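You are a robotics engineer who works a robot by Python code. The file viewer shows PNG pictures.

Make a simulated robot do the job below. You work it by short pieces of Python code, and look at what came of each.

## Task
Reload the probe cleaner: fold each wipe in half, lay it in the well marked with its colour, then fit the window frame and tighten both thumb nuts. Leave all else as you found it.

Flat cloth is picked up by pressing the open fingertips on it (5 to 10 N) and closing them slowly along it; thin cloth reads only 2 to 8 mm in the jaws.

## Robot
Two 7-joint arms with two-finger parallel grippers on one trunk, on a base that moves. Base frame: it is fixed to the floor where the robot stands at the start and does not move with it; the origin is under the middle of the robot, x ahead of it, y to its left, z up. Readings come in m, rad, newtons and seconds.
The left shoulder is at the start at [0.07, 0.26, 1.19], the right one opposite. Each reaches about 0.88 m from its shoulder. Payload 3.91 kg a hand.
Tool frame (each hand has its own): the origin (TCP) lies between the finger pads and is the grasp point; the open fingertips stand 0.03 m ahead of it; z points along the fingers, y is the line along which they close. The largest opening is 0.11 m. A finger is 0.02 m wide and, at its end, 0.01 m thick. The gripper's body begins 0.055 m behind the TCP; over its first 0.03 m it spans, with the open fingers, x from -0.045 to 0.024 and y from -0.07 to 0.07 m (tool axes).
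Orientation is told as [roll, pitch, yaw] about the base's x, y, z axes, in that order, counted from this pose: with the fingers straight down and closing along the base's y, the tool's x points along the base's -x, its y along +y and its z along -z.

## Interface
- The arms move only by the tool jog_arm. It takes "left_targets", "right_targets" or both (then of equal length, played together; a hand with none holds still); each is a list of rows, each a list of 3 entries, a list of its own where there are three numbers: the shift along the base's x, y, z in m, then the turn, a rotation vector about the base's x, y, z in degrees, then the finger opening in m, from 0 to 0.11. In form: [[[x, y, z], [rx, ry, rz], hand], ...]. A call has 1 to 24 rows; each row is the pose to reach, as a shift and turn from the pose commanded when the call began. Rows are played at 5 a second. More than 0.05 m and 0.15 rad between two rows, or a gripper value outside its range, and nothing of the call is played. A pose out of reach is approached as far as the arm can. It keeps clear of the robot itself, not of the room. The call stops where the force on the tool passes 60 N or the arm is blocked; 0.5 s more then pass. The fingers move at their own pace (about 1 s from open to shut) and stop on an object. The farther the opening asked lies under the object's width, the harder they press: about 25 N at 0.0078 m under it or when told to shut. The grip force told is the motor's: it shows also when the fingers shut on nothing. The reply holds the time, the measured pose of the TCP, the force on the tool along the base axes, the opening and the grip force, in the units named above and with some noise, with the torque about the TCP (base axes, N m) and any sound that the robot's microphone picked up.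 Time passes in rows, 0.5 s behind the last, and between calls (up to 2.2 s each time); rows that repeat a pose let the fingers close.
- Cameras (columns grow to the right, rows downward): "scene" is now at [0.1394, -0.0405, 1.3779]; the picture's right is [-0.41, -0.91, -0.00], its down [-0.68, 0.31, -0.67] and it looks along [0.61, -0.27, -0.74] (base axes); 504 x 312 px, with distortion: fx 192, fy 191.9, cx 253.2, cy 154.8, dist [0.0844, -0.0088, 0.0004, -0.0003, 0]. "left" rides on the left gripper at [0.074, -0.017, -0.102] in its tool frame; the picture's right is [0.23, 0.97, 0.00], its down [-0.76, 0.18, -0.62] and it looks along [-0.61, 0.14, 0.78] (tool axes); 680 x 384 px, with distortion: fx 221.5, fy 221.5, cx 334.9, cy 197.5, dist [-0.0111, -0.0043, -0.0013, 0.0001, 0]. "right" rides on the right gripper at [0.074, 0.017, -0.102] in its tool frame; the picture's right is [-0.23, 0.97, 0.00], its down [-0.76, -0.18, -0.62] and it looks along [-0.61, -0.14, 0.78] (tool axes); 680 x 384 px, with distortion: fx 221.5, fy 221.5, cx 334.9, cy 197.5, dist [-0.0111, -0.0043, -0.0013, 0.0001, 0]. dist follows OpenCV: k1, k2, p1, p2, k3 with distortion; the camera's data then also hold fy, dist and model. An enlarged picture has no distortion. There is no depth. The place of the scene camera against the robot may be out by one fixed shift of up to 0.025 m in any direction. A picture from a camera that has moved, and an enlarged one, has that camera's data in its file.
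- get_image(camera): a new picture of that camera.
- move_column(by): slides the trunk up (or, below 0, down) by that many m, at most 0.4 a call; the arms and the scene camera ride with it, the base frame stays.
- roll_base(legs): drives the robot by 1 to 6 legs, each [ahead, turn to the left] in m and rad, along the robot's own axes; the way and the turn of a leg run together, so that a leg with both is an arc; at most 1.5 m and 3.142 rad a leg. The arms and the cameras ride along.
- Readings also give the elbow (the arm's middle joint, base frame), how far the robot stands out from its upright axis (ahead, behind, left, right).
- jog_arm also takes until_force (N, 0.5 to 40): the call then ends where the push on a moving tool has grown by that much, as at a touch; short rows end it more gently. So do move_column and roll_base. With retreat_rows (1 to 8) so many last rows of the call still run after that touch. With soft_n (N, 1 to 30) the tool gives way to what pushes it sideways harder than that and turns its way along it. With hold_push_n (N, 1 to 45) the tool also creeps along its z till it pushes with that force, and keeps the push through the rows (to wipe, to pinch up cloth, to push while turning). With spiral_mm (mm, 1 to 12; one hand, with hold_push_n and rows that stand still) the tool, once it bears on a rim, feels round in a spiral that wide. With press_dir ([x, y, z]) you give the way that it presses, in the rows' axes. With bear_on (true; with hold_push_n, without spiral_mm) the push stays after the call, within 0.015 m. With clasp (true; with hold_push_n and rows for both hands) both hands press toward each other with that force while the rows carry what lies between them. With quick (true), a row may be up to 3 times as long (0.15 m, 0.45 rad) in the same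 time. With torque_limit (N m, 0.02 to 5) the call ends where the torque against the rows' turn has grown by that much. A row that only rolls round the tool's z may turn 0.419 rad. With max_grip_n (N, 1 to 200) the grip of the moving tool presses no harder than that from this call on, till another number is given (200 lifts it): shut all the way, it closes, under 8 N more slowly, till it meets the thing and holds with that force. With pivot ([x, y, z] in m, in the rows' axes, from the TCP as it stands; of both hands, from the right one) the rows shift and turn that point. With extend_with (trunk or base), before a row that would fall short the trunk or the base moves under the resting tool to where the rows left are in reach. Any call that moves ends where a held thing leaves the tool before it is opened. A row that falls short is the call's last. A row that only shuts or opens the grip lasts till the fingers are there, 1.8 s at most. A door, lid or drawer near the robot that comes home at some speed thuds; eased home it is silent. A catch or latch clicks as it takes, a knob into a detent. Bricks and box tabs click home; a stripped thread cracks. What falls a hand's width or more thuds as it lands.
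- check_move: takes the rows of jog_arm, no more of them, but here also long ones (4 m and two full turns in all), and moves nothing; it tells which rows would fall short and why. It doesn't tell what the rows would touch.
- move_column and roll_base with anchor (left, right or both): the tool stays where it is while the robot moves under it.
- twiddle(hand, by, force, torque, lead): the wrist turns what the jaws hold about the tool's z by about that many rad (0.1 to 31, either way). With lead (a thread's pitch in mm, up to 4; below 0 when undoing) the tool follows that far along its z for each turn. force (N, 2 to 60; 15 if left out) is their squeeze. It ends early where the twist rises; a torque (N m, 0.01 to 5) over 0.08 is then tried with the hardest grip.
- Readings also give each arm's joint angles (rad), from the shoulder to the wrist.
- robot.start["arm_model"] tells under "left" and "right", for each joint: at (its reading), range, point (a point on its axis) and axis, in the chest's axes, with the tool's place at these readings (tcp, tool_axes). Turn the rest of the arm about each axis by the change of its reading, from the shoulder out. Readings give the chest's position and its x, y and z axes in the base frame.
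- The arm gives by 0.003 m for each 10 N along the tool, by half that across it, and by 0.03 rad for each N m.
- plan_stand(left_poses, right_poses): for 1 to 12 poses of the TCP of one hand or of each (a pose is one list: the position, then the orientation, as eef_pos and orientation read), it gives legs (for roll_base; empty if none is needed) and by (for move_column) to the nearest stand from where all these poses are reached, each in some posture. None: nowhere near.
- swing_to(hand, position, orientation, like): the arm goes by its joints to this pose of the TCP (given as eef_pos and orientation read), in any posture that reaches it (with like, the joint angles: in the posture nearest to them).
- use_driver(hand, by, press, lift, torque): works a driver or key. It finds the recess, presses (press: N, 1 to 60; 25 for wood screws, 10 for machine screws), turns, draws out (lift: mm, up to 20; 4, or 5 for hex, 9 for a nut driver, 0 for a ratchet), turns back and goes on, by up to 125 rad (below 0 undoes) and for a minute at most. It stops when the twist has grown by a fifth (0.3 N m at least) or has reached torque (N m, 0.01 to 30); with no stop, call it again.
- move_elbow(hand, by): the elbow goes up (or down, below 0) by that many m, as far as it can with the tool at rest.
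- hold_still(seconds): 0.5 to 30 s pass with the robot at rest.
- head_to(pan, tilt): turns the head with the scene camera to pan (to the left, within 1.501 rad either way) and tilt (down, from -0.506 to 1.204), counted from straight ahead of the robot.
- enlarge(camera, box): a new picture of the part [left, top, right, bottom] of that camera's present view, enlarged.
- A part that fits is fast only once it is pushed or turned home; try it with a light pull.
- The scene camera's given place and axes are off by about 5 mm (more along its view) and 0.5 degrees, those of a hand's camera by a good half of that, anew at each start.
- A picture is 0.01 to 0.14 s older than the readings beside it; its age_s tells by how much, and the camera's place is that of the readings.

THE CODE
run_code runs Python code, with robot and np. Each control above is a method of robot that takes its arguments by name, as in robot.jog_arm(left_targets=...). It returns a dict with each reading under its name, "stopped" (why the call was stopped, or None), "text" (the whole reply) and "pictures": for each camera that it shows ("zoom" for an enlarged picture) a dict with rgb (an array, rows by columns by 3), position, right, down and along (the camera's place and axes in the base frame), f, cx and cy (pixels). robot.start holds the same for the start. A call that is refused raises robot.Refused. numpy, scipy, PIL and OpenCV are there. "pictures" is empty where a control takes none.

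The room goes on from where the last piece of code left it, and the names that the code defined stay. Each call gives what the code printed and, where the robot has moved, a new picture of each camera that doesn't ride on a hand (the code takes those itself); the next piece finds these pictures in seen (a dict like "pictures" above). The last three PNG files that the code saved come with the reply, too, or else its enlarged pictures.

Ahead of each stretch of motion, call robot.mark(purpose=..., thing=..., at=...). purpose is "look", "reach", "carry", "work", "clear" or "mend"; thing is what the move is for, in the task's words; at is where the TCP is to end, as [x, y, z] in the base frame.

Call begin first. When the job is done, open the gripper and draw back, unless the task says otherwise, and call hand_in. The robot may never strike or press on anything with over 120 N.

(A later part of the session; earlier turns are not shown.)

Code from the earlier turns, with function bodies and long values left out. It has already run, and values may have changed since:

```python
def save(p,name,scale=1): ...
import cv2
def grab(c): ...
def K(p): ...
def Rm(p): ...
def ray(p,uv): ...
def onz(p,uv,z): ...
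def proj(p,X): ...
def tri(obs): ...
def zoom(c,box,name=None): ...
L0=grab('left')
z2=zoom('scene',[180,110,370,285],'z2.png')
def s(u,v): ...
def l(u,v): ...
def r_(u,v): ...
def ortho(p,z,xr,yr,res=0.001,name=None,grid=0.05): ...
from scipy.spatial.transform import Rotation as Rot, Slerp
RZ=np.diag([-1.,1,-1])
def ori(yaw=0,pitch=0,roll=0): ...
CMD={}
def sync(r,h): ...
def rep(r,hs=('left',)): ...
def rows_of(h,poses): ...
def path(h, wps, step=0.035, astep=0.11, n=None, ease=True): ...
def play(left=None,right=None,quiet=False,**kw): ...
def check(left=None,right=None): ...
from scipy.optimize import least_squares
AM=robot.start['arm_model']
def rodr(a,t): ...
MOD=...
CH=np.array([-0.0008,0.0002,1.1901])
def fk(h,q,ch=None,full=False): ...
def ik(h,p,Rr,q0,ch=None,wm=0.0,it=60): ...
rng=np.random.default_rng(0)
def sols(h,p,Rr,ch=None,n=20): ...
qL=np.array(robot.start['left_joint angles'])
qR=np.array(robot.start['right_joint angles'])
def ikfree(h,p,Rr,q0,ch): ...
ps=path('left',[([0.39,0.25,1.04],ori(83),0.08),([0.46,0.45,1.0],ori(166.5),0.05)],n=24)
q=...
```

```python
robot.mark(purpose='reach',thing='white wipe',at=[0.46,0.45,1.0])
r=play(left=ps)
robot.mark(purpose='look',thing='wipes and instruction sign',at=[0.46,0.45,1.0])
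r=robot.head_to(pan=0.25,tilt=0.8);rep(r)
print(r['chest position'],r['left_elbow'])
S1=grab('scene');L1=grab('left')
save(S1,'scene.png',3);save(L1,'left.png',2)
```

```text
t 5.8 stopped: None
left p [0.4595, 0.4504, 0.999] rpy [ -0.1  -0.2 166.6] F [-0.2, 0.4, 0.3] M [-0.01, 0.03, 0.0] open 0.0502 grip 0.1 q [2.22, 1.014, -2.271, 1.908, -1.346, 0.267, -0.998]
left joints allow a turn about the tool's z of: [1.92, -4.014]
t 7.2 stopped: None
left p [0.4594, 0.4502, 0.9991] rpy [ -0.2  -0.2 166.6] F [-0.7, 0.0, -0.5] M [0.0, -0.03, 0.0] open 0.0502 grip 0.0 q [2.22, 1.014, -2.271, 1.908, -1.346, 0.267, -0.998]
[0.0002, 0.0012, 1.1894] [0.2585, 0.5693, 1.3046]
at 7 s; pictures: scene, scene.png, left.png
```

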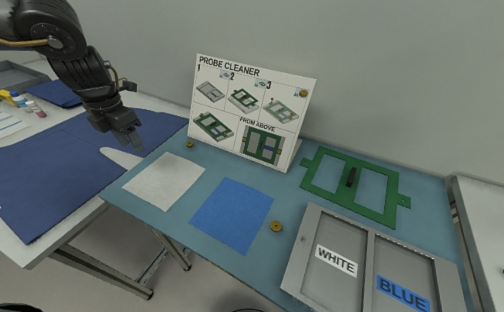

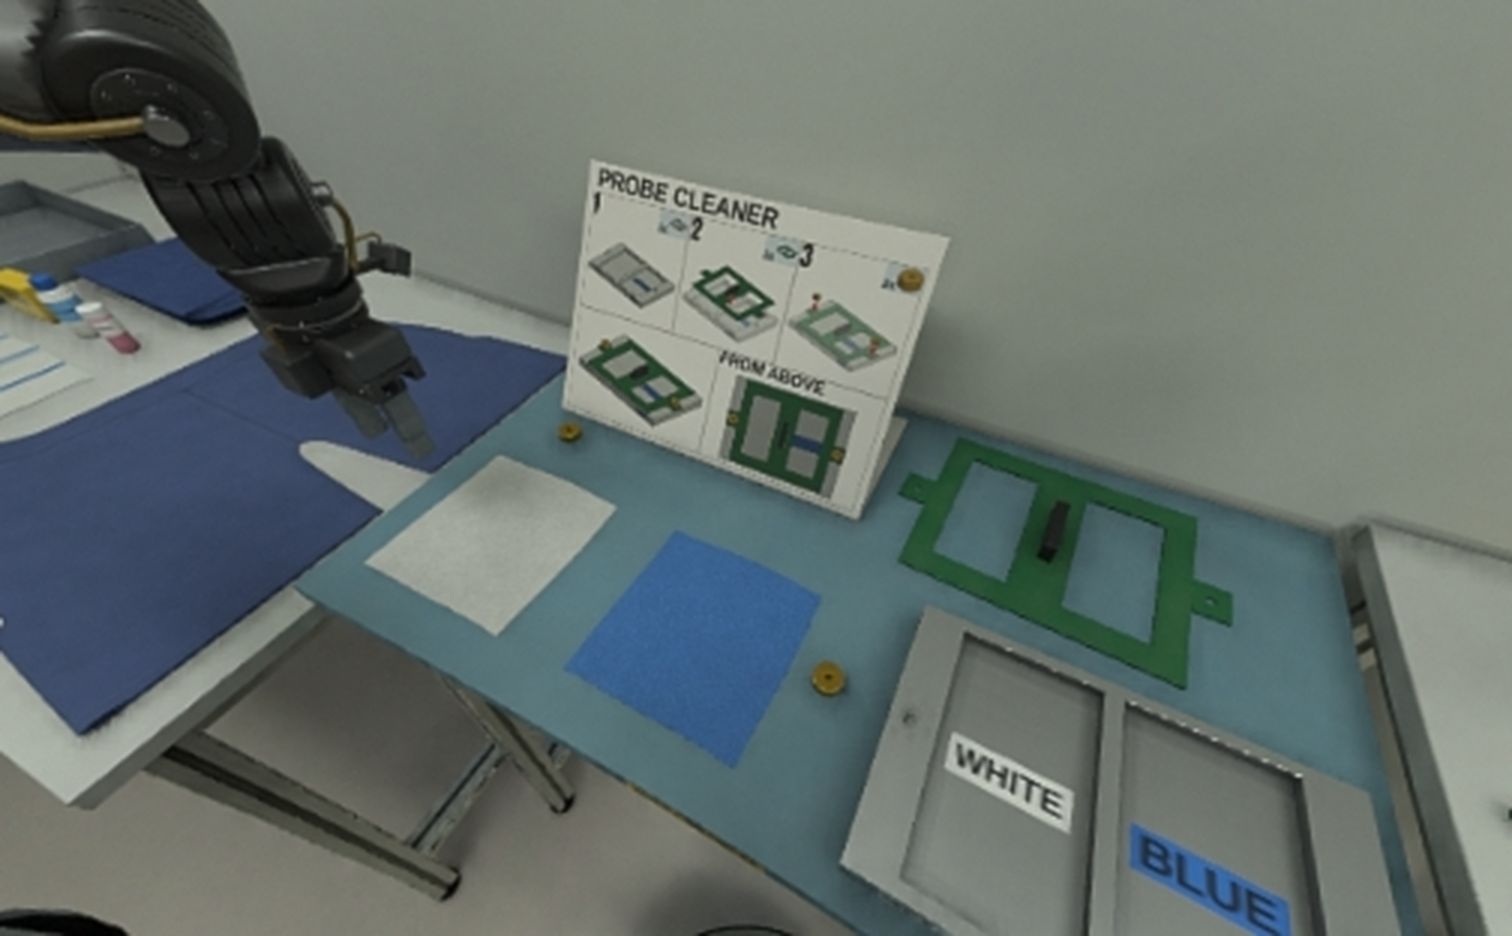

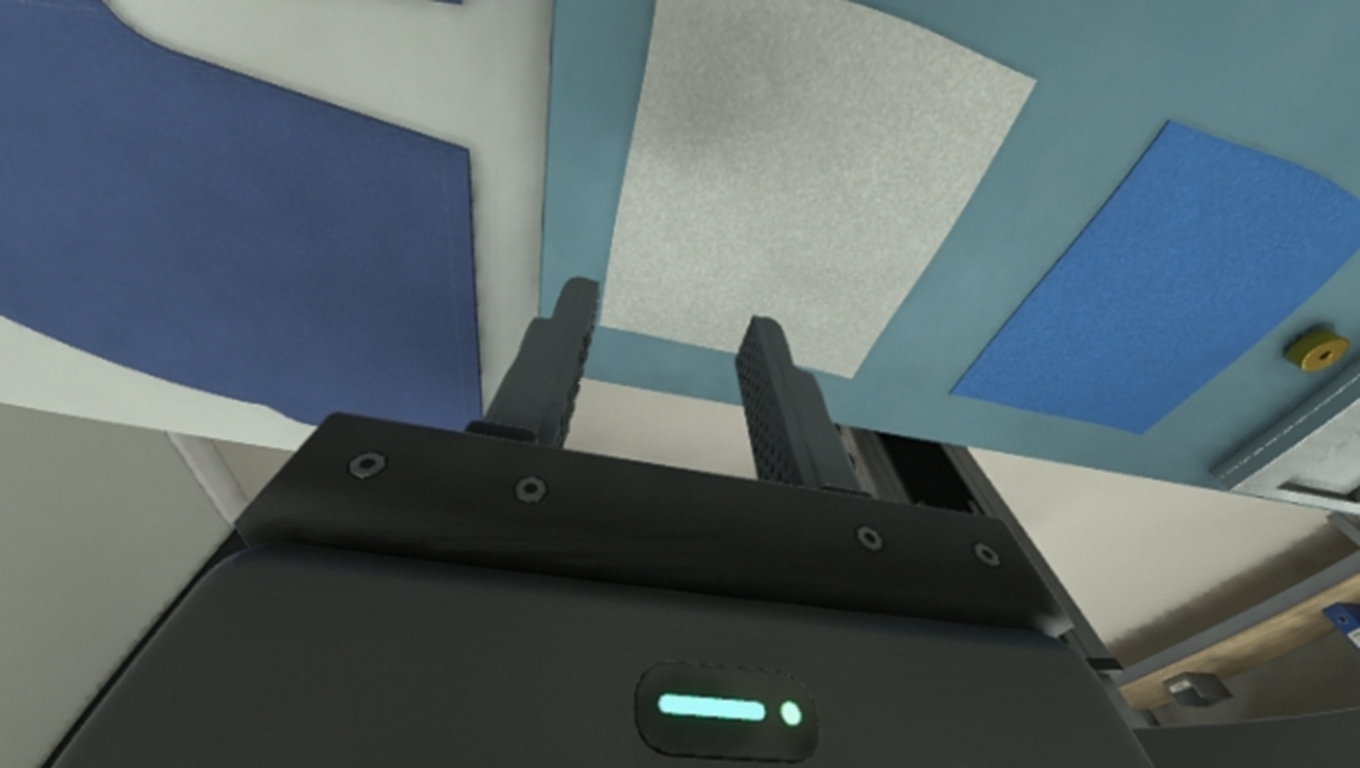

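```python
z=zoom('scene',[182,48,322,178]);save(z,'z1.png',2.5)
z=zoom('scene',[190,65,305,128]);save(z,'z2.png',2.5)
z=zoom('scene',[188,108,298,172]);save(z,'z3.png',2.5)
```

```text
at 7 s; pictures: z1.png, z2.png, z3.png
```

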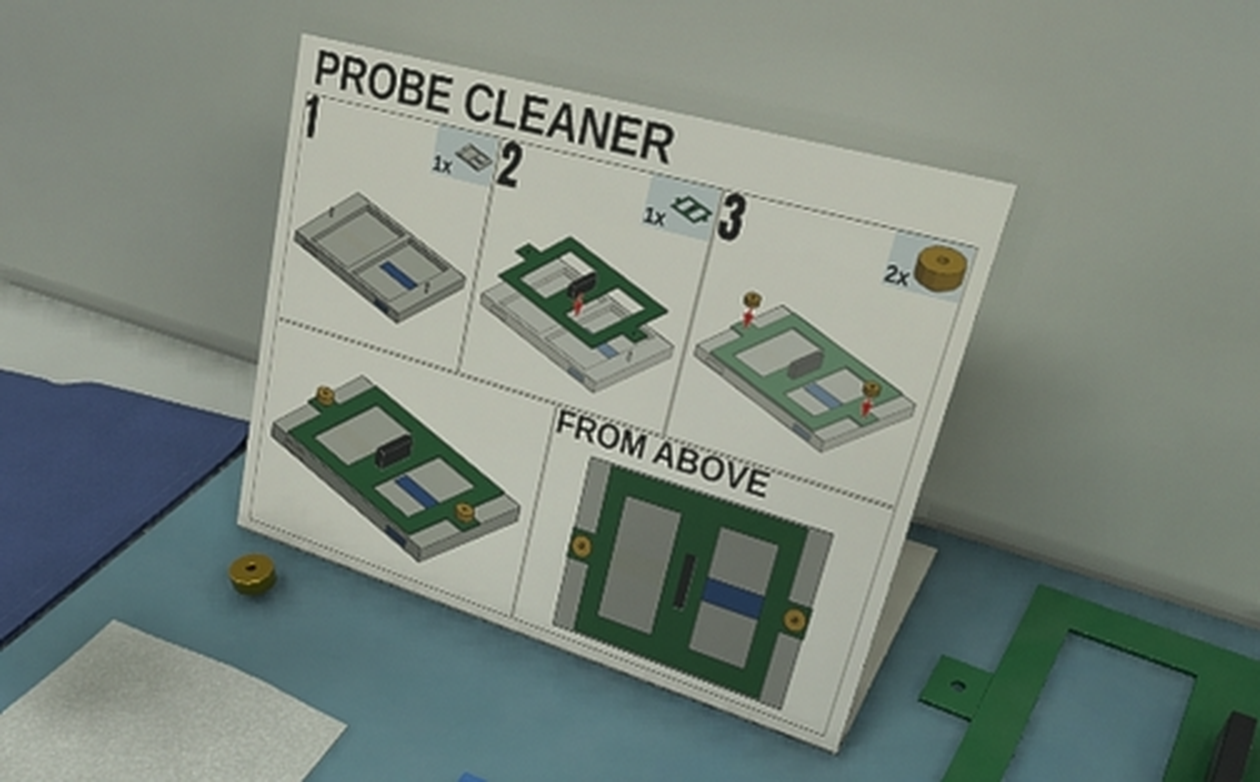

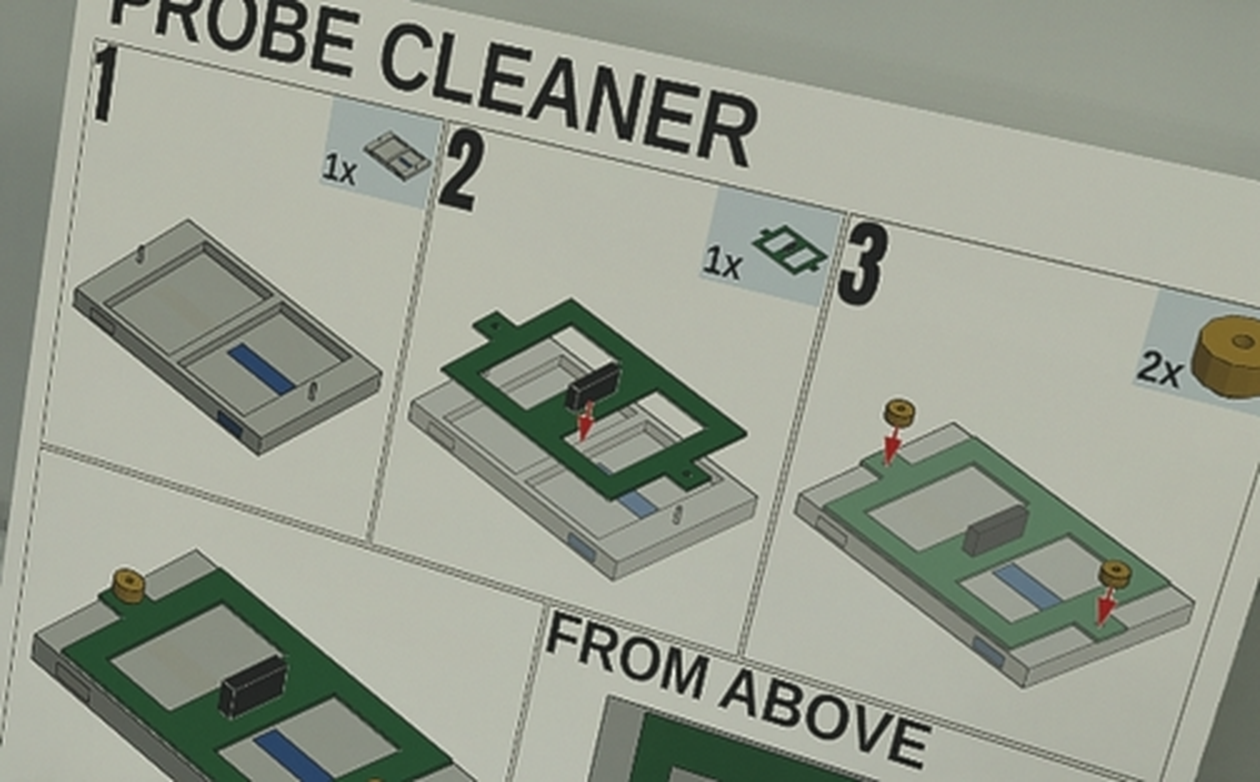

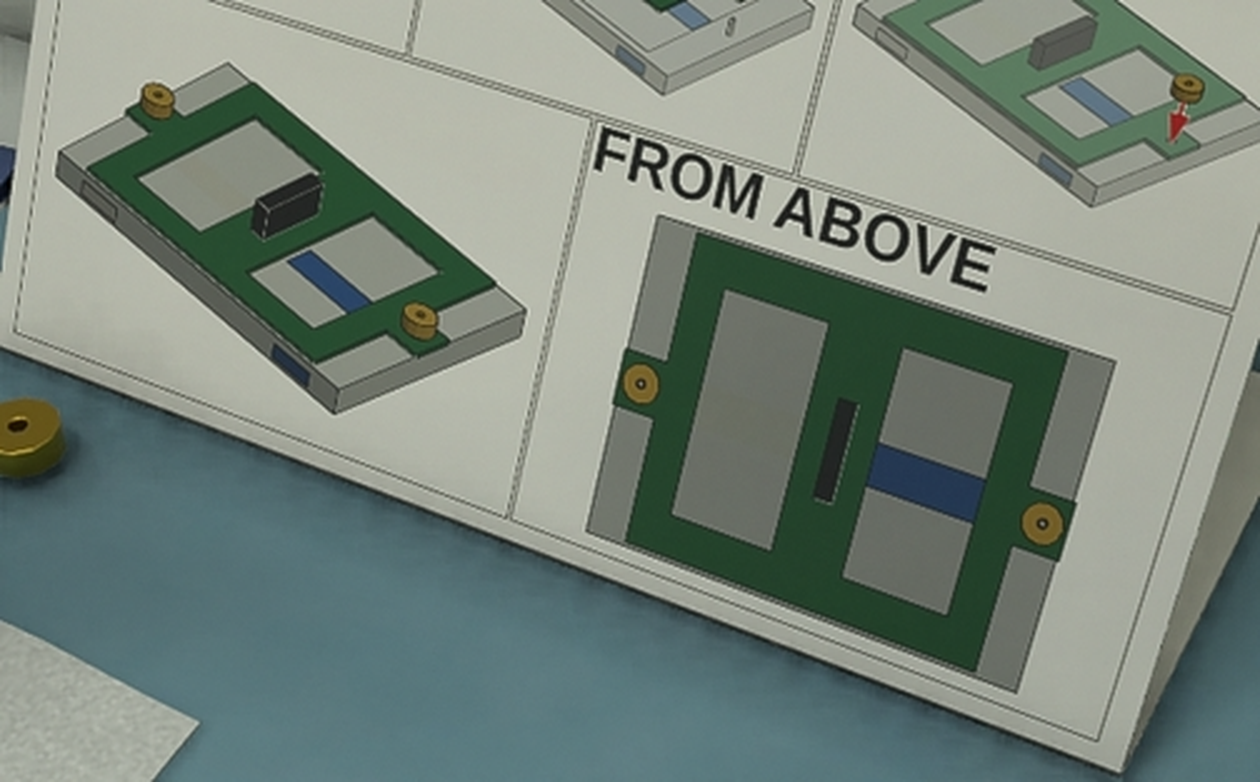

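```python
def mk(p,k): return lambda u,v:(p,((u+.5)/k-.5,(v+.5)/k-.5))
l1=mk(L1,2);s1=mk(S1,3)
pts=dict(bl_nl=[l(938,287),l1(950,393)],bl_nr=[l(737,166),l1(1141,434)],bl_fl=[l(792,438),l1(1169,120)],wh_nr=[l(1013,324),l1(852,378)],wh_nl=[l(1138,404),l1(600,328)],nut1=[l(613,280),l1(1326,355)])
for n,o in pts.items():
    X,res=tri(o);print(n,X,np.array(res))
ortho(L1,0.847,(0.25,0.65),(-0.05,0.6),0.0005,'o1.png')
ortho(L0,0.847,(0.25,0.65),(-0.05,0.6),0.0005,'o2.png')
ortho(S1,0.847,(0.25,0.65),(-0.05,0.6),0.0005,'o3.png');
```

```text
bl_nl [0.3332 0.2477 0.8483] [0.0011 0.0011]
bl_nr [0.2908 0.0767 0.8494] [0.0018 0.0018]
bl_fl [0.5056 0.2039 0.847 ] [0.0029 0.0029]
wh_nr [0.347  0.3236 0.8485] [0.0014 0.0014]
wh_nl [0.3901 0.4978 0.8482] [0.0008 0.0008]
nut1 [0.3768 0.0132 0.864 ] [0.0022 0.0022]
at 7 s; pictures: o1.png, o2.png, o3.png
```

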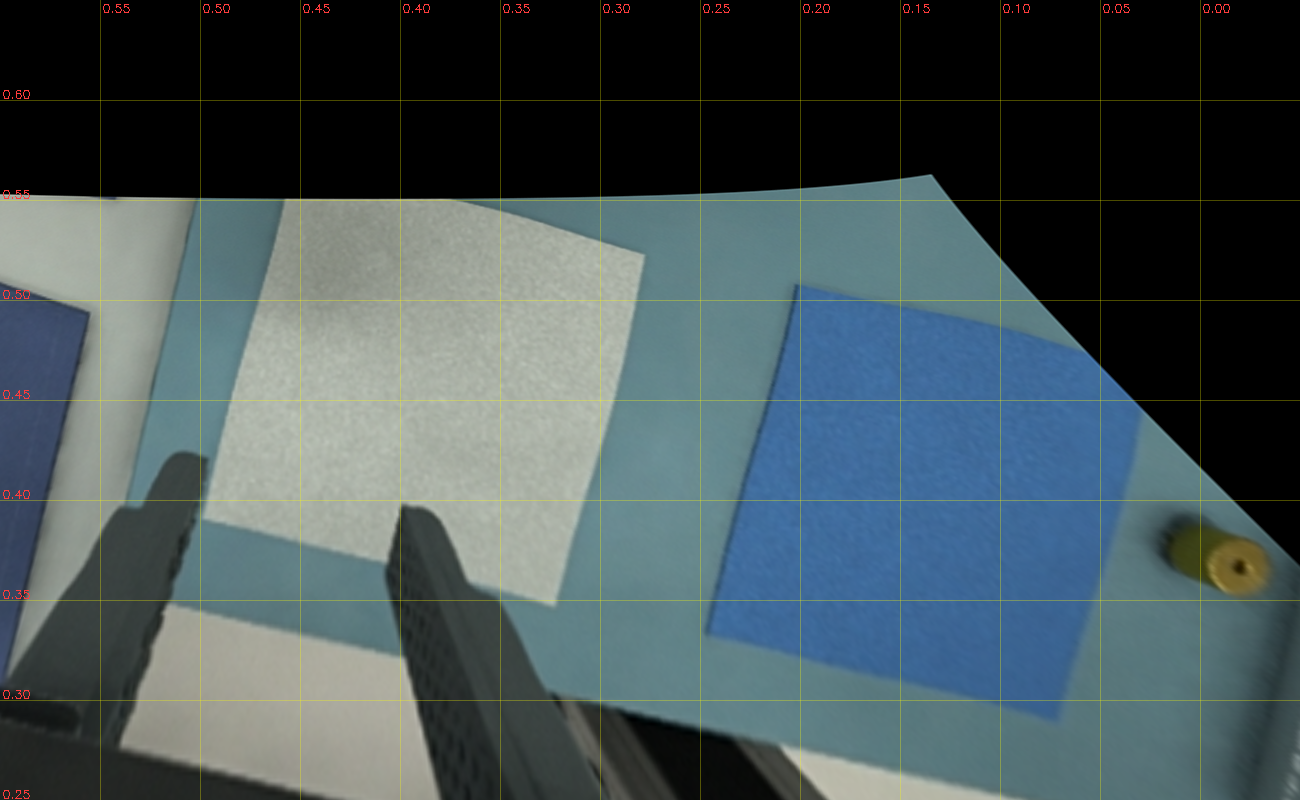

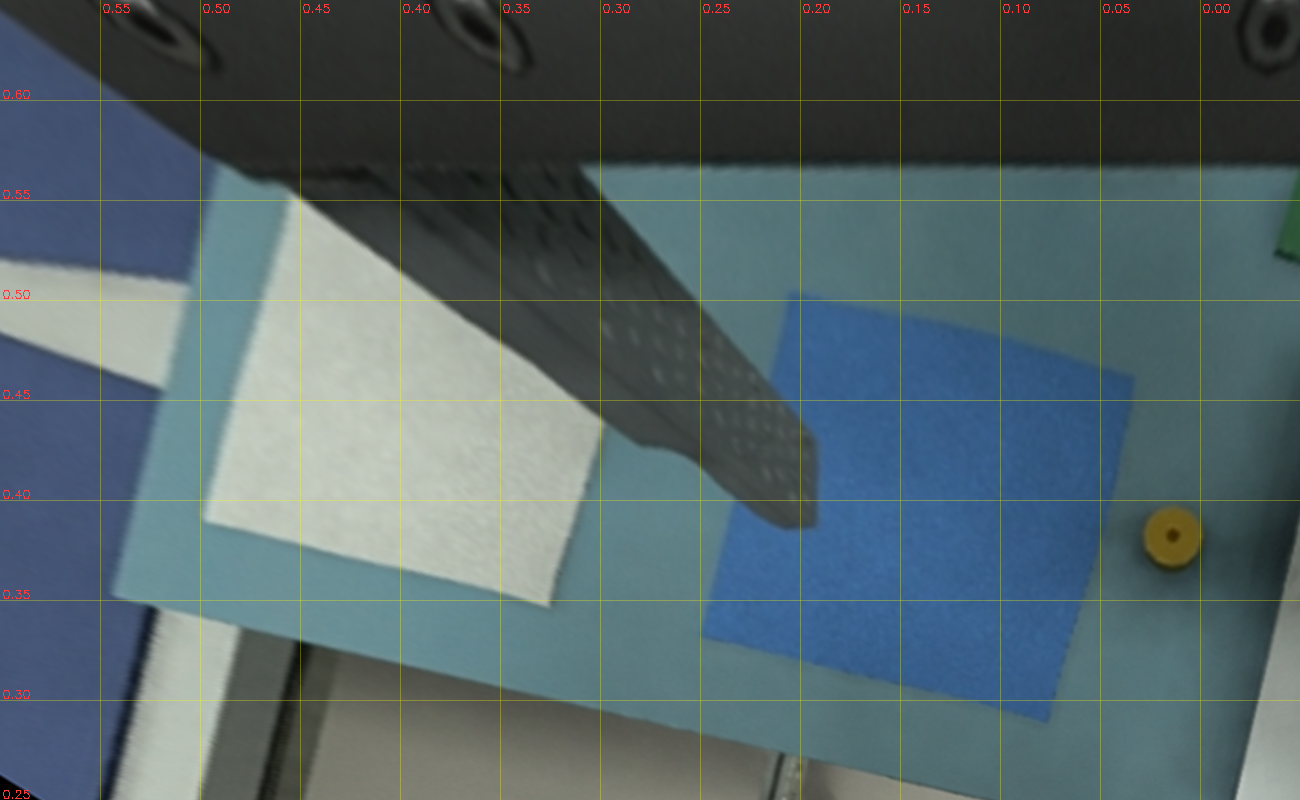

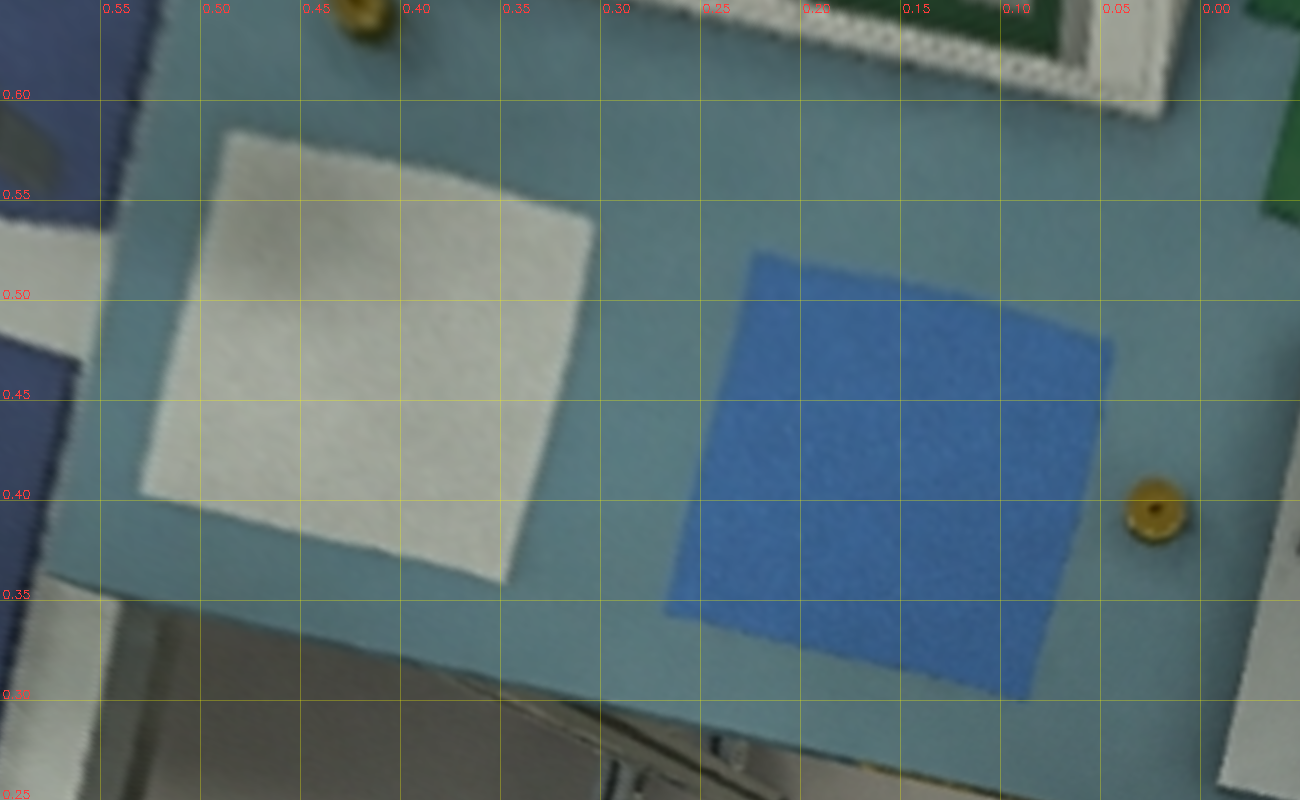

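```python
def zmk(p,k=1): return mk(p,k)
zz2=mk(z2,1)
OBS=[] # (name, cam, pic, uv)
def add(name,cam,o): OBS.append((name,cam,o[0],o[1]))
D=dict(
 bl_nl=[('L',l(938,287)),('L',l1(950,393)),('S',s(244,905)),('S',s1(564,668))],
 bl_nr=[('L',l(737,166)),('L',l1(1141,434)),('S',s(528,831)),('S',s1(736,769))],
 bl_fl=[('L',l(792,438)),('L',l1(1169,120)),('S',s1(676,530))],
 bl_fr=[('L',l(623,370)),('S',s1(822,597))],
 wh_nr=[('L',l(1013,324)),('L',l1(852,378)),('S',s1(497,635))],
 wh_nl=[('L',l(1138,404)),('L',l1(600,328)),('S',s1(365,563))],
 wh_fr=[('L',l1(1037,79)),('S',s1(617,507))],
 nut1=[('L',l(613,280)),('L',l1(1326,355)),('S',s(584,680)),('S',s1(828,677))],
 cl_nl=[('S',s(661,826)),('L',l(596,36)),('S',s1(841,862))],
 cl_fl=[('S',s(643,558)),('L',l(496,365)),('R',r_(1320,93)),('S',s1(926,605))],
 cl_fr=[('S',s(947,509)),('R',r_(787,76)),('S',s1(1369,793))],
 fr_nr=[('S',s(840,508)),('L',l(201,283)),('R',r_(924,147)),('S',s1(1186,688))],
 fr_nl=[('S',s(604,535)),('L',l(535,410)),('R',r_(1282,178)),('S',s1(899,560))],
 fr_fr=[('S',s(803,381)),('R',r_(833,406)),('S',s1(1197,519))],
 holeR=[('S',s(832,435)),('L',l(191,377)),('S',s1(1212,602))],
 holeL=[('S',s(592,462)),('R',r_(1191,318)),('S',s1(916,489))],
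 wW_fr=[('S',s(797,544)),('L',l(275,274)),('S',s1(1105,691))],
 wB_fl=[('S',s(811,541)),('L',l(250,264)),('S',s1(1127,701))],
 wB_fr=[('S',s(917,523)),('L',l(52,190)),('S',s1(1303,774))],
)
for n,v in D.items():
    for cam,o in v: add(n,cam,o)
CAL={c:np.zeros(6) for c in 'LRS'};CAL['Sf']=np.zeros(3)
def cor(p,cam,cal=None):
    cal=CAL if cal is None else cal
    R=Rm(p);x=cal[cam];q=dict(p)
    R2=cv2.Rodrigues(np.array(x[3:],float))[0]@R
    q['position']=np.array(p['position'])+x[:3]@R+(cal['Sf'] if cam=='S' else 0)
    q['right'],q['down'],q['along']=R2
    return q
ZPRI={}
def bundle(verbose=True,sig=0.5):
    names=sorted({o[0] for o in OBS})
    X0=[tri([(cor(o[2],o[1]),o[3]) for o in OBS if o[0]==n])[0] for n in names]
    def unp(x): return dict(L=x[0:6],R=x[6:12],S=x[12:18],Sf=x[18:21]),x[21:].reshape(-1,3)
    def f(x):
        cal,X=unp(x);r=[]
        for n,cam,p,uv in OBS:
            r+=list((proj(cor(p,cam,cal),X[names.index(n)])[0]-uv)/p['f']/(sig/220))
        r+=list(cal['L']/np.r_[[.002]*3,[.004]*3])+list(cal['R']/np.r_[[.002]*3,[.004]*3])+list(cal['S']/np.r_[.004,.004,.007,[.007]*3])+list(cal['Sf']/0.015)
        for n,(z,sg) in ZPRI.items(): r.append((X[names.index(n)][2]-z)/sg)
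        return np.array(r)
    x0=np.r_[CAL['L'],CAL['R'],CAL['S'],CAL['Sf'],np.ravel(X0)]
    sol=least_squares(f,x0,x_scale=0.003,loss='soft_l1',f_scale=1.5)
    cal,X=unp(sol.x);CAL.update(cal)
    if verbose:
        print(cal,'rms',np.sqrt(np.mean(sol.fun**2)))
        for n,x in zip(names,X): print(n,x)
    return dict(zip(names,X))
PT=bundle()
ortho(cor(z2,'S'),PT['cl_fl'][2],(0.15,0.5),(-0.42,0.03),0.0004,'o1.png');
```

```text
{'L': array([ 0.0008,  0.0012, -0.0008,  0.0113, -0.0012, -0.0006]), 'R': array([ 0.0005, -0.0001,  0.0013, -0.0003,  0.0015,  0.0014]), 'S': array([ 0.0022,  0.0044, -0.0063,  0.005 , -0.0099, -0.0016]), 'Sf': array([ 0.0074,  0.0042, -0.0181])} rms 0.7105206338089007
bl_fl [0.5051 0.2055 0.8543]
bl_fr [0.4633 0.036  0.8518]
bl_nl [0.3342 0.2486 0.8554]
bl_nr [0.2918 0.0781 0.8565]
cl_fl [ 0.4683 -0.0625  0.8706]
cl_fr [ 0.3966 -0.3755  0.8699]
cl_nl [ 0.2489 -0.011   0.873 ]
fr_fr [ 0.6684 -0.346   0.849 ]
fr_nl [ 0.5287 -0.0352  0.8496]
fr_nr [ 0.4576 -0.2859  0.8484]
holeL [ 0.6394 -0.0486  0.8484]
holeR [ 0.5572 -0.3303  0.8511]
nut1 [0.3766 0.0162 0.8709]
wB_fl [ 0.4201 -0.2247  0.8701]
wB_fr [ 0.3942 -0.3347  0.8713]
wW_fr [ 0.4232 -0.209   0.8713]
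wh_fr [0.5204 0.2813 0.8554]
wh_nl [0.3912 0.4951 0.8567]
wh_nr [0.3484 0.3238 0.856 ]
at 7 s; pictures: o1.png
```

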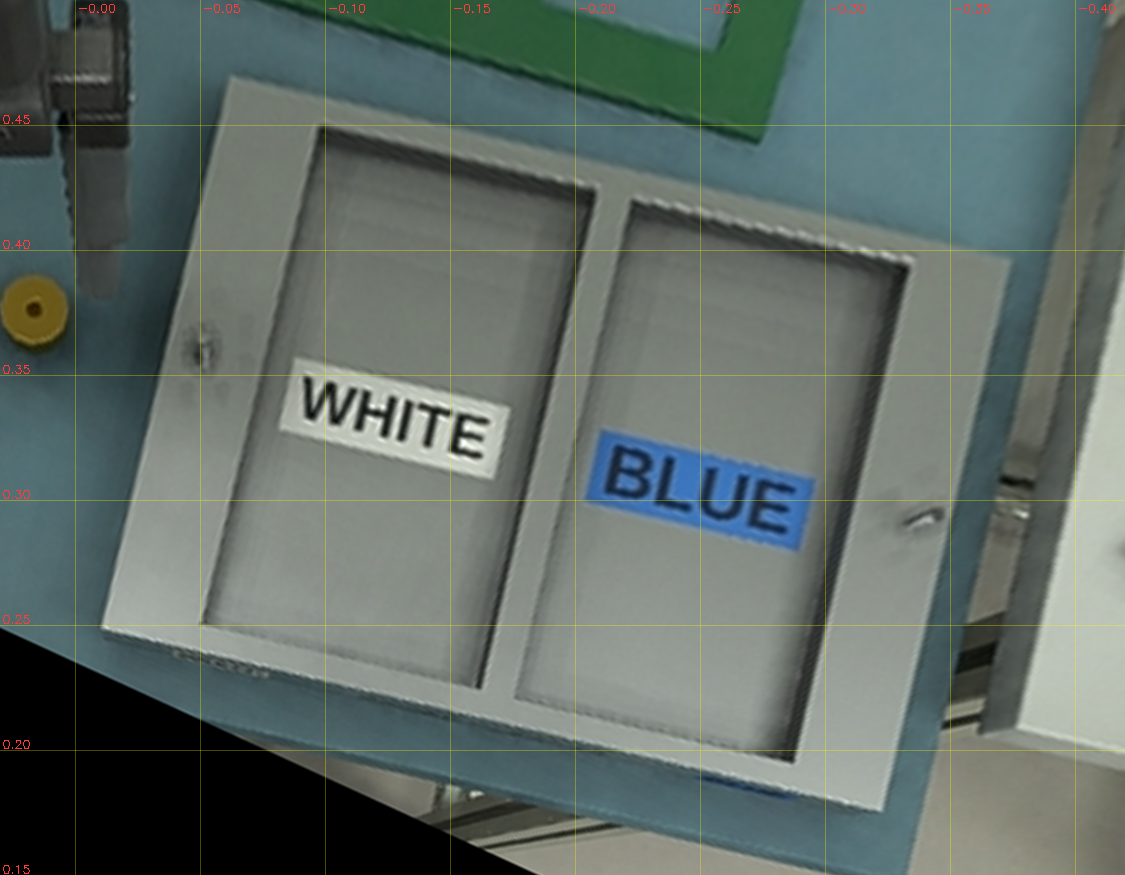

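```python
def uv_(a): 
    a=np.radians(a);return np.array([np.cos(a),np.sin(a),0]),np.array([-np.sin(a),np.cos(a),0])
EZ=np.array([0,0,1.])
u,v=uv_(-14)
Pw=np.array([0.471,0.450,0.0])
robot.mark(purpose='reach',thing='white wipe',at=[0.471,0.450,0.88])
r=play(left=path('left',[(Pw+EZ*0.893,ori(166),0.036)],step=0.03))
L2=grab('left')
r=play(left=path('left',[(Pw+EZ*0.870,None,None)],step=0.004,ease=False),until_force=3)
L3=grab('left');save(L3,'left.png',2)
```

```text
t 9.1 stopped: None
left p [0.4717, 0.4497, 0.8897] rpy [  0.   -0.3 166.1] F [-0.8, 0.5, -0.6] M [0.03, -0.01, 0.02] open 0.0358 grip 0.1 q [1.894, 1.007, -2.213, 1.815, -1.178, 0.08, -1.045]
left joints allow a turn about the tool's z of: [1.92, -4.014]
t 10.5 stopped: stopped in row 5 (left hand): the force on the tool changed by as much as was asked; the commanded pose now lies on the row's line, as far along as the tool got
left p [0.4705, 0.4509, 0.8822] rpy [  0.   -0.2 166.1] F [-0.4, -0.8, 1.9] M [0.06, -0.02, 0.0] open 0.0358 grip 0.3 q [1.871, 1.005, -2.211, 1.806, -1.164, 0.068, -1.049]
left joints allow a turn about the tool's z of: [1.92, -4.014] | stopped in row 5 (left hand): the force on the tool changed by as much as was asked; the commanded pose now lies on the row's line, as far along as the tool got
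at 10 s; pictures: scene, left.png
```

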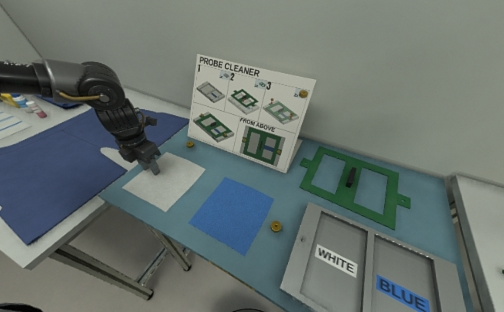

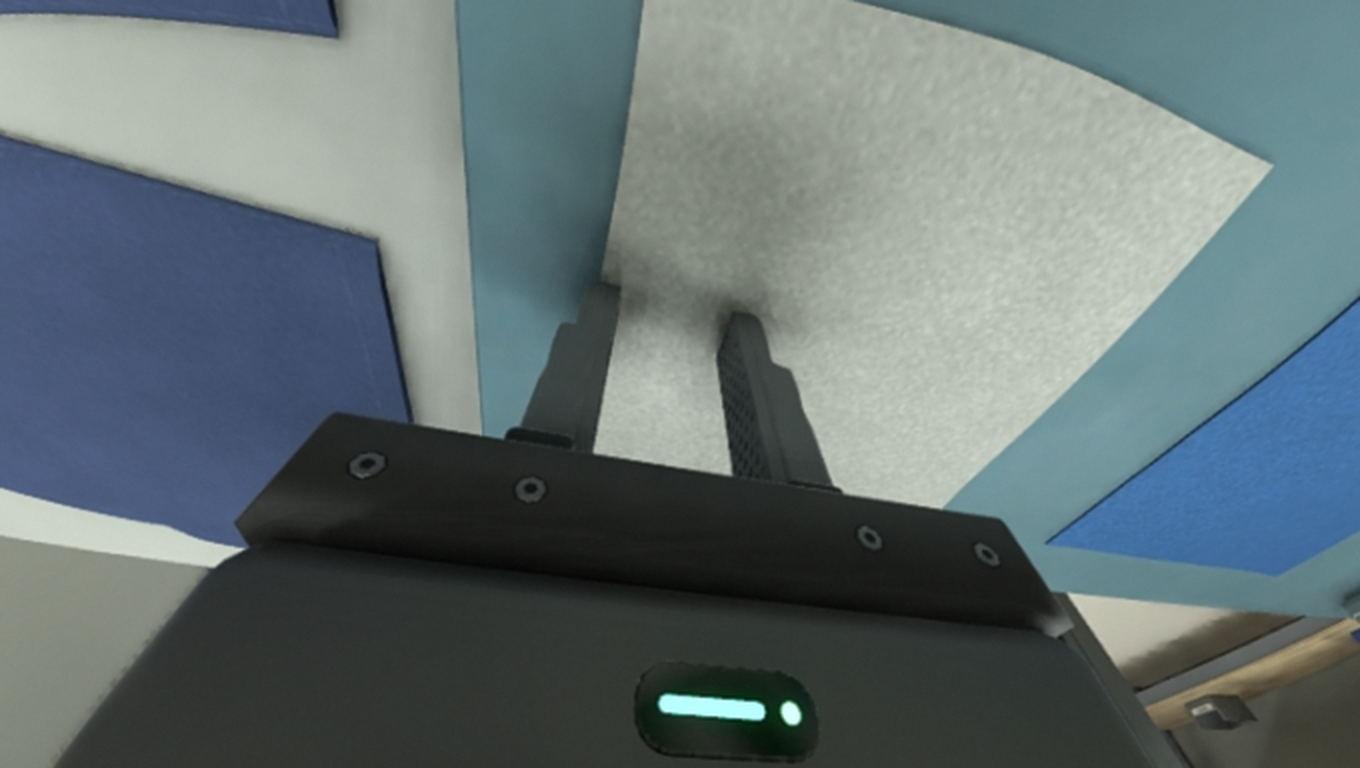

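```python
def pinch(h,o0,push=7,pre=4,n=9,post=2,shift=np.zeros(3)):
    c=CMD[h]
    ps=[(c['p'],c['R'],o0)]*pre+[(c['p']+shift*(i/n),c['R'],o0*(1-i/n)) for i in range(1,n+1)]+[(c['p']+shift,c['R'],0.0)]*post
    return play(**{h:ps},hold_push_n=push)
robot.mark(purpose='work',thing='white wipe',at=[0.471,0.450,0.881])
r=pinch('left',0.036)
L4=grab('left');save(L4,'left.png',2)
z=zoom('scene',[100,130,220,225]);save(z,'z1.png',2)
```

```text
t 13.8 stopped: None
left p [0.4706, 0.4514, 0.8819] rpy [ -0.2   0.1 166. ] F [0.5, 2.3, 7.2] M [0.1, 0.02, -0.01] open 0.0063 grip 13.9 q [1.868, 1.009, -2.208, 1.808, -1.164, 0.061, -1.051]
left joints allow a turn about the tool's z of: [1.92, -4.014]
at 14 s; pictures: scene, left.png, z1.png
```

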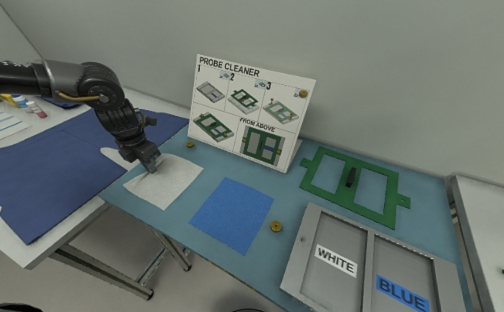

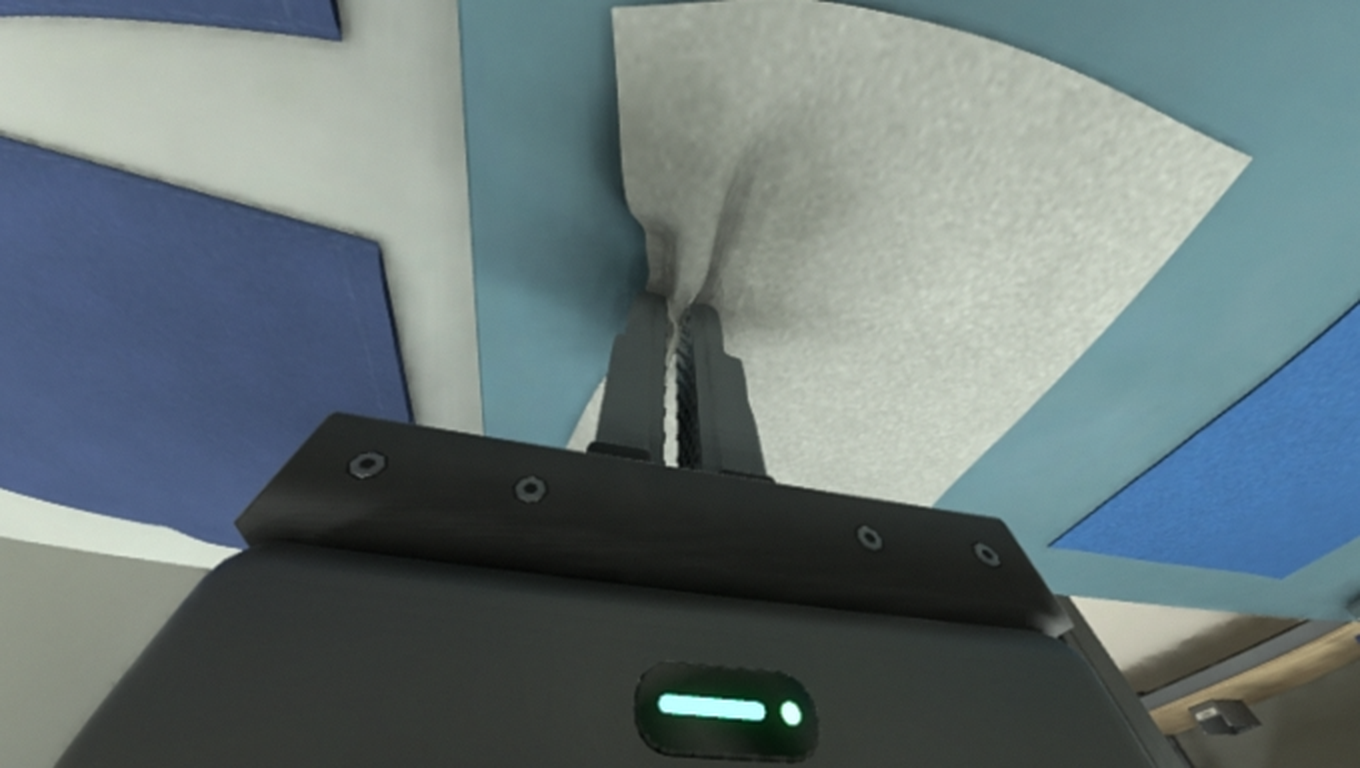

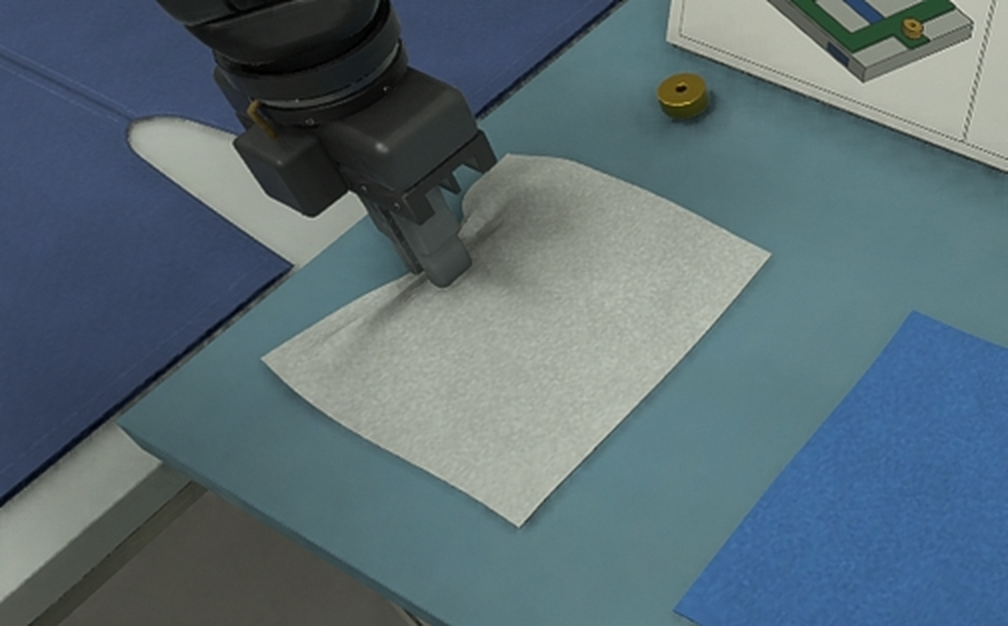

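```python
ZT=0.851
l4=mk(L4,2);l3=mk(L3,2);zz=mk(z,2)
add('wh_fr','L',l3(1273,166));add('bl_nl','L',l3(1046,543));add('bl_nr','L',l3(1277,576))
for n in ['bl_fl','bl_fr','bl_nl','bl_nr','wh_fr','wh_nl','wh_nr']: ZPRI[n]=(0.8515,0.001)
PT=bundle()
print('FR now',onz(cor(L4,'L'),l4(1251,157)[1],0.852),onz(cor(z,'S'),zz(771,254)[1],0.852))
print('NR now',onz(cor(z,'S'),zz(521,528)[1],0.852),'NL',onz(cor(z,'S'),zz(261,358)[1],0.852))
def tipw(tip,R): # TCP for a fingertip place
    return np.array(tip)+R.apply([0,0,0.03])
def tilt(axis,deg,R): return Rot.from_rotvec(np.array(axis)*np.radians(deg))*R
tip0=np.array([0.4706,0.4514,0.852])
R0_=ori(166)
print(tilt(u,30,R0_).apply([0,0,1]))
wp=[]
for dv,dz,a in [(0.012,0.03,3),(0.05,0.052,14),(0.085,0.04,26),(0.105,0.012,32)]:
    R=tilt(u,a,R0_);wp.append((tipw(tip0-v*dv+EZ*dz,R),R,0.0))
ps=path('left',wp,step=0.015,astep=0.08)
print(len(ps));check(left=ps);
```

```text
{'L': array([-0.0005, -0.0005, -0.0021,  0.0128,  0.0011,  0.0033]), 'R': array([-0.0003, -0.0002,  0.0006,  0.0004,  0.0019,  0.0024]), 'S': array([ 0.0016,  0.0042, -0.0063,  0.0045, -0.0083,  0.001 ]), 'Sf': array([ 0.0056,  0.0005, -0.0172])} rms 0.7516512600477679
bl_fl [0.507  0.2053 0.8508]
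bl_fr [0.4627 0.0335 0.8515]
bl_nl [0.3339 0.2484 0.8512]
bl_nr [0.2914 0.076  0.8519]
cl_fl [ 0.4671 -0.0649  0.8719]
cl_fr [ 0.3957 -0.377   0.8728]
cl_nl [ 0.2478 -0.0141  0.872 ]
fr_fr [ 0.6668 -0.3472  0.8511]
fr_nl [ 0.5273 -0.0376  0.8509]
fr_nr [ 0.4565 -0.2878  0.8507]
holeL [ 0.6379 -0.0506  0.8495]
holeR [ 0.5553 -0.3312  0.8545]
nut1 [0.3775 0.0136 0.8669]
wB_fl [ 0.4193 -0.2273  0.8715]
wB_fr [ 0.3934 -0.3368  0.8734]
wW_fr [ 0.4224 -0.2115  0.8726]
wh_fr [0.5222 0.2814 0.8514]
wh_nl [0.391  0.4981 0.8517]
wh_nr [0.3478 0.324  0.8519]
FR now [[0.5243 0.2919 0.852 ]] [[0.5218 0.2893 0.852 ]]
NR now [[0.3503 0.3304 0.852 ]] NL [[0.3998 0.5016 0.852 ]]
[-0.121  -0.4851  0.866 ]
14
every row is in reach
at 14 s; pictures: scene
```

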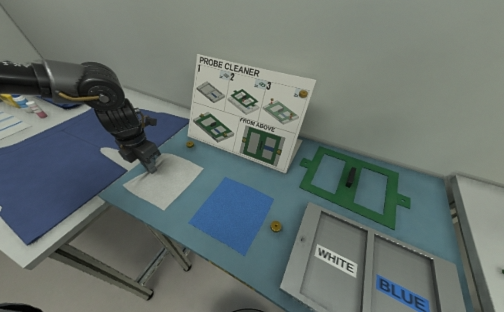

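```python
robot.mark(purpose='work',thing='white wipe',at=list(wp[2][0]))
wp=[]
for dv,dz,a in [(0.012,0.03,3),(0.05,0.052,14),(0.082,0.042,25)]:
    R=tilt(u,a,R0_);wp.append((tipw(tip0-v*dv+EZ*dz,R),R,0.0))
r=play(left=path('left',wp,step=0.013,astep=0.07))
L5=grab('left');save(L5,'left.png',2)
z=zoom('scene',[100,130,220,225]);save(z,'z1.png',2)
```

```text
t 16.7 stopped: None
left p [0.448, 0.3575, 0.918] rpy [-24.8  -0.3 165.8] F [0.0, -0.2, 0.2] M [-0.02, 0.02, 0.02] open 0.0029 grip 5.6 q [1.962, 0.532, -2.335, 2.173, -1.344, -0.138, -0.284]
left joints allow a turn about the tool's z of: [2.618, -3.142]
at 17 s; pictures: scene, left.png, z1.png
```

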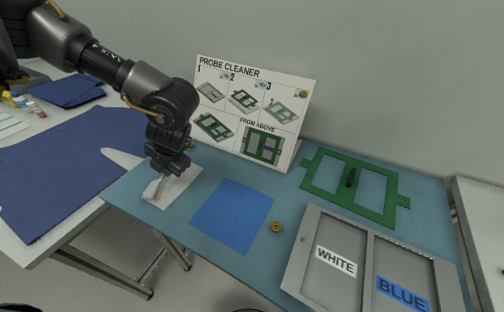

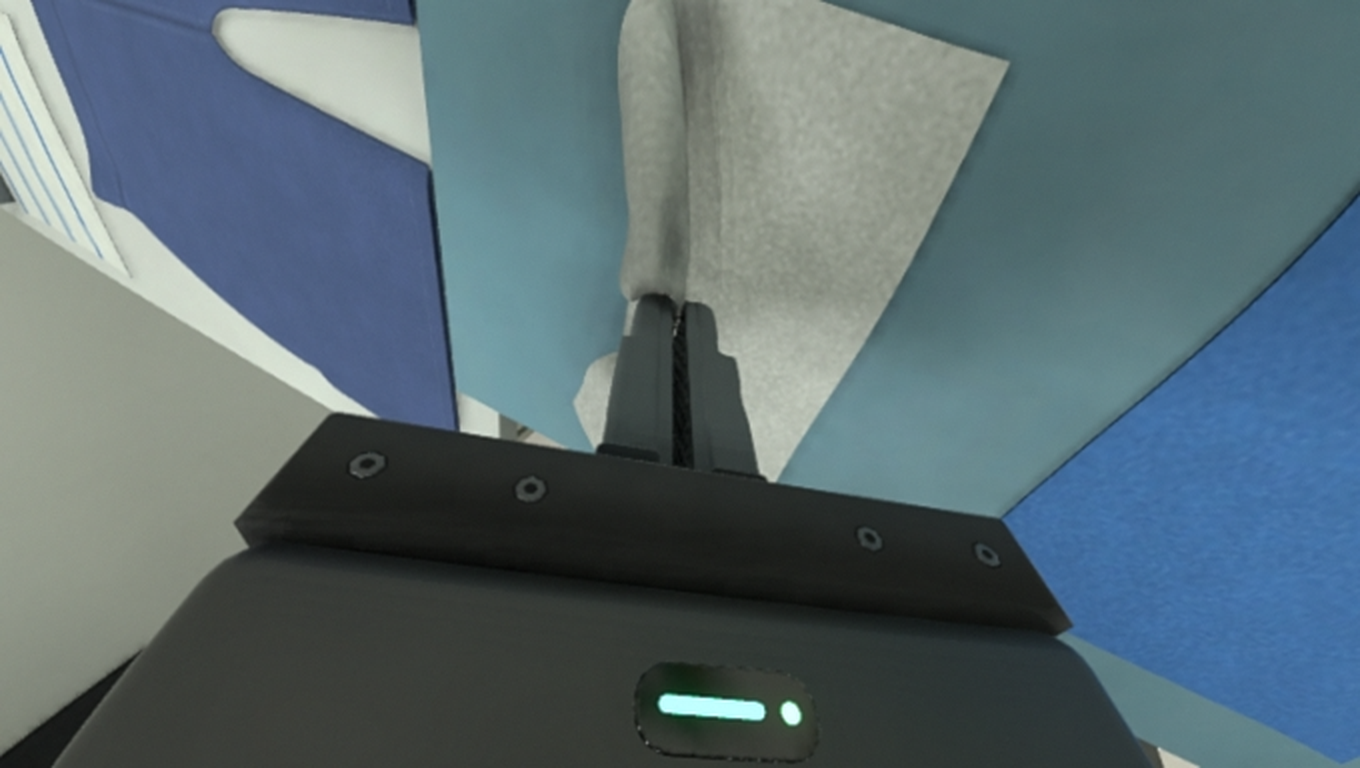

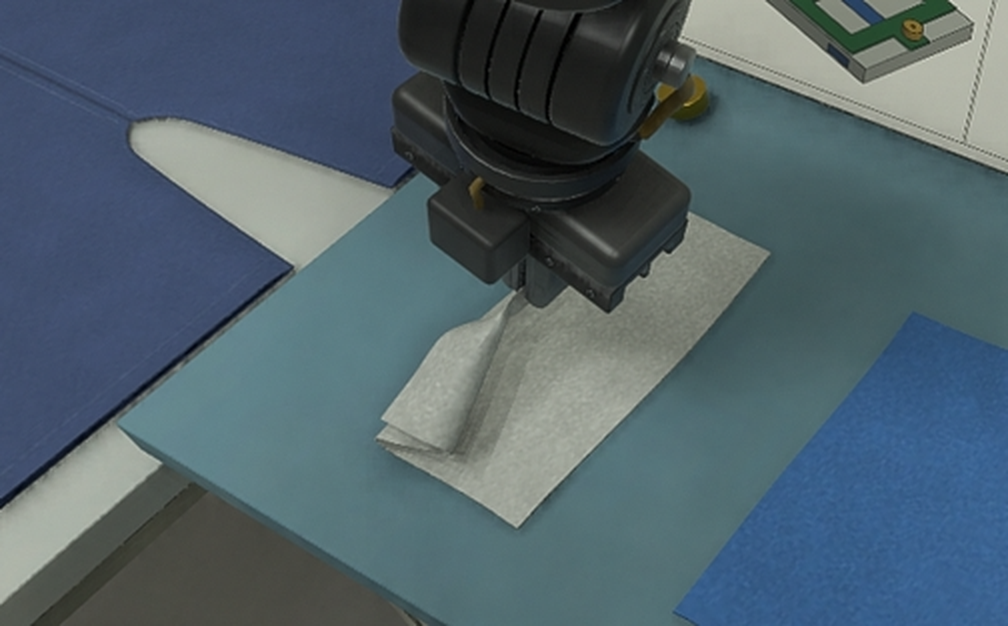

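```python
z=zoom('scene',[130,160,205,215]);save(z,'z1.png',2.5)
z=zoom('left',[240,0,480,240]);save(z,'z2.png',2)
```

```text
at 17 s; pictures: z1.png, z2.png
```

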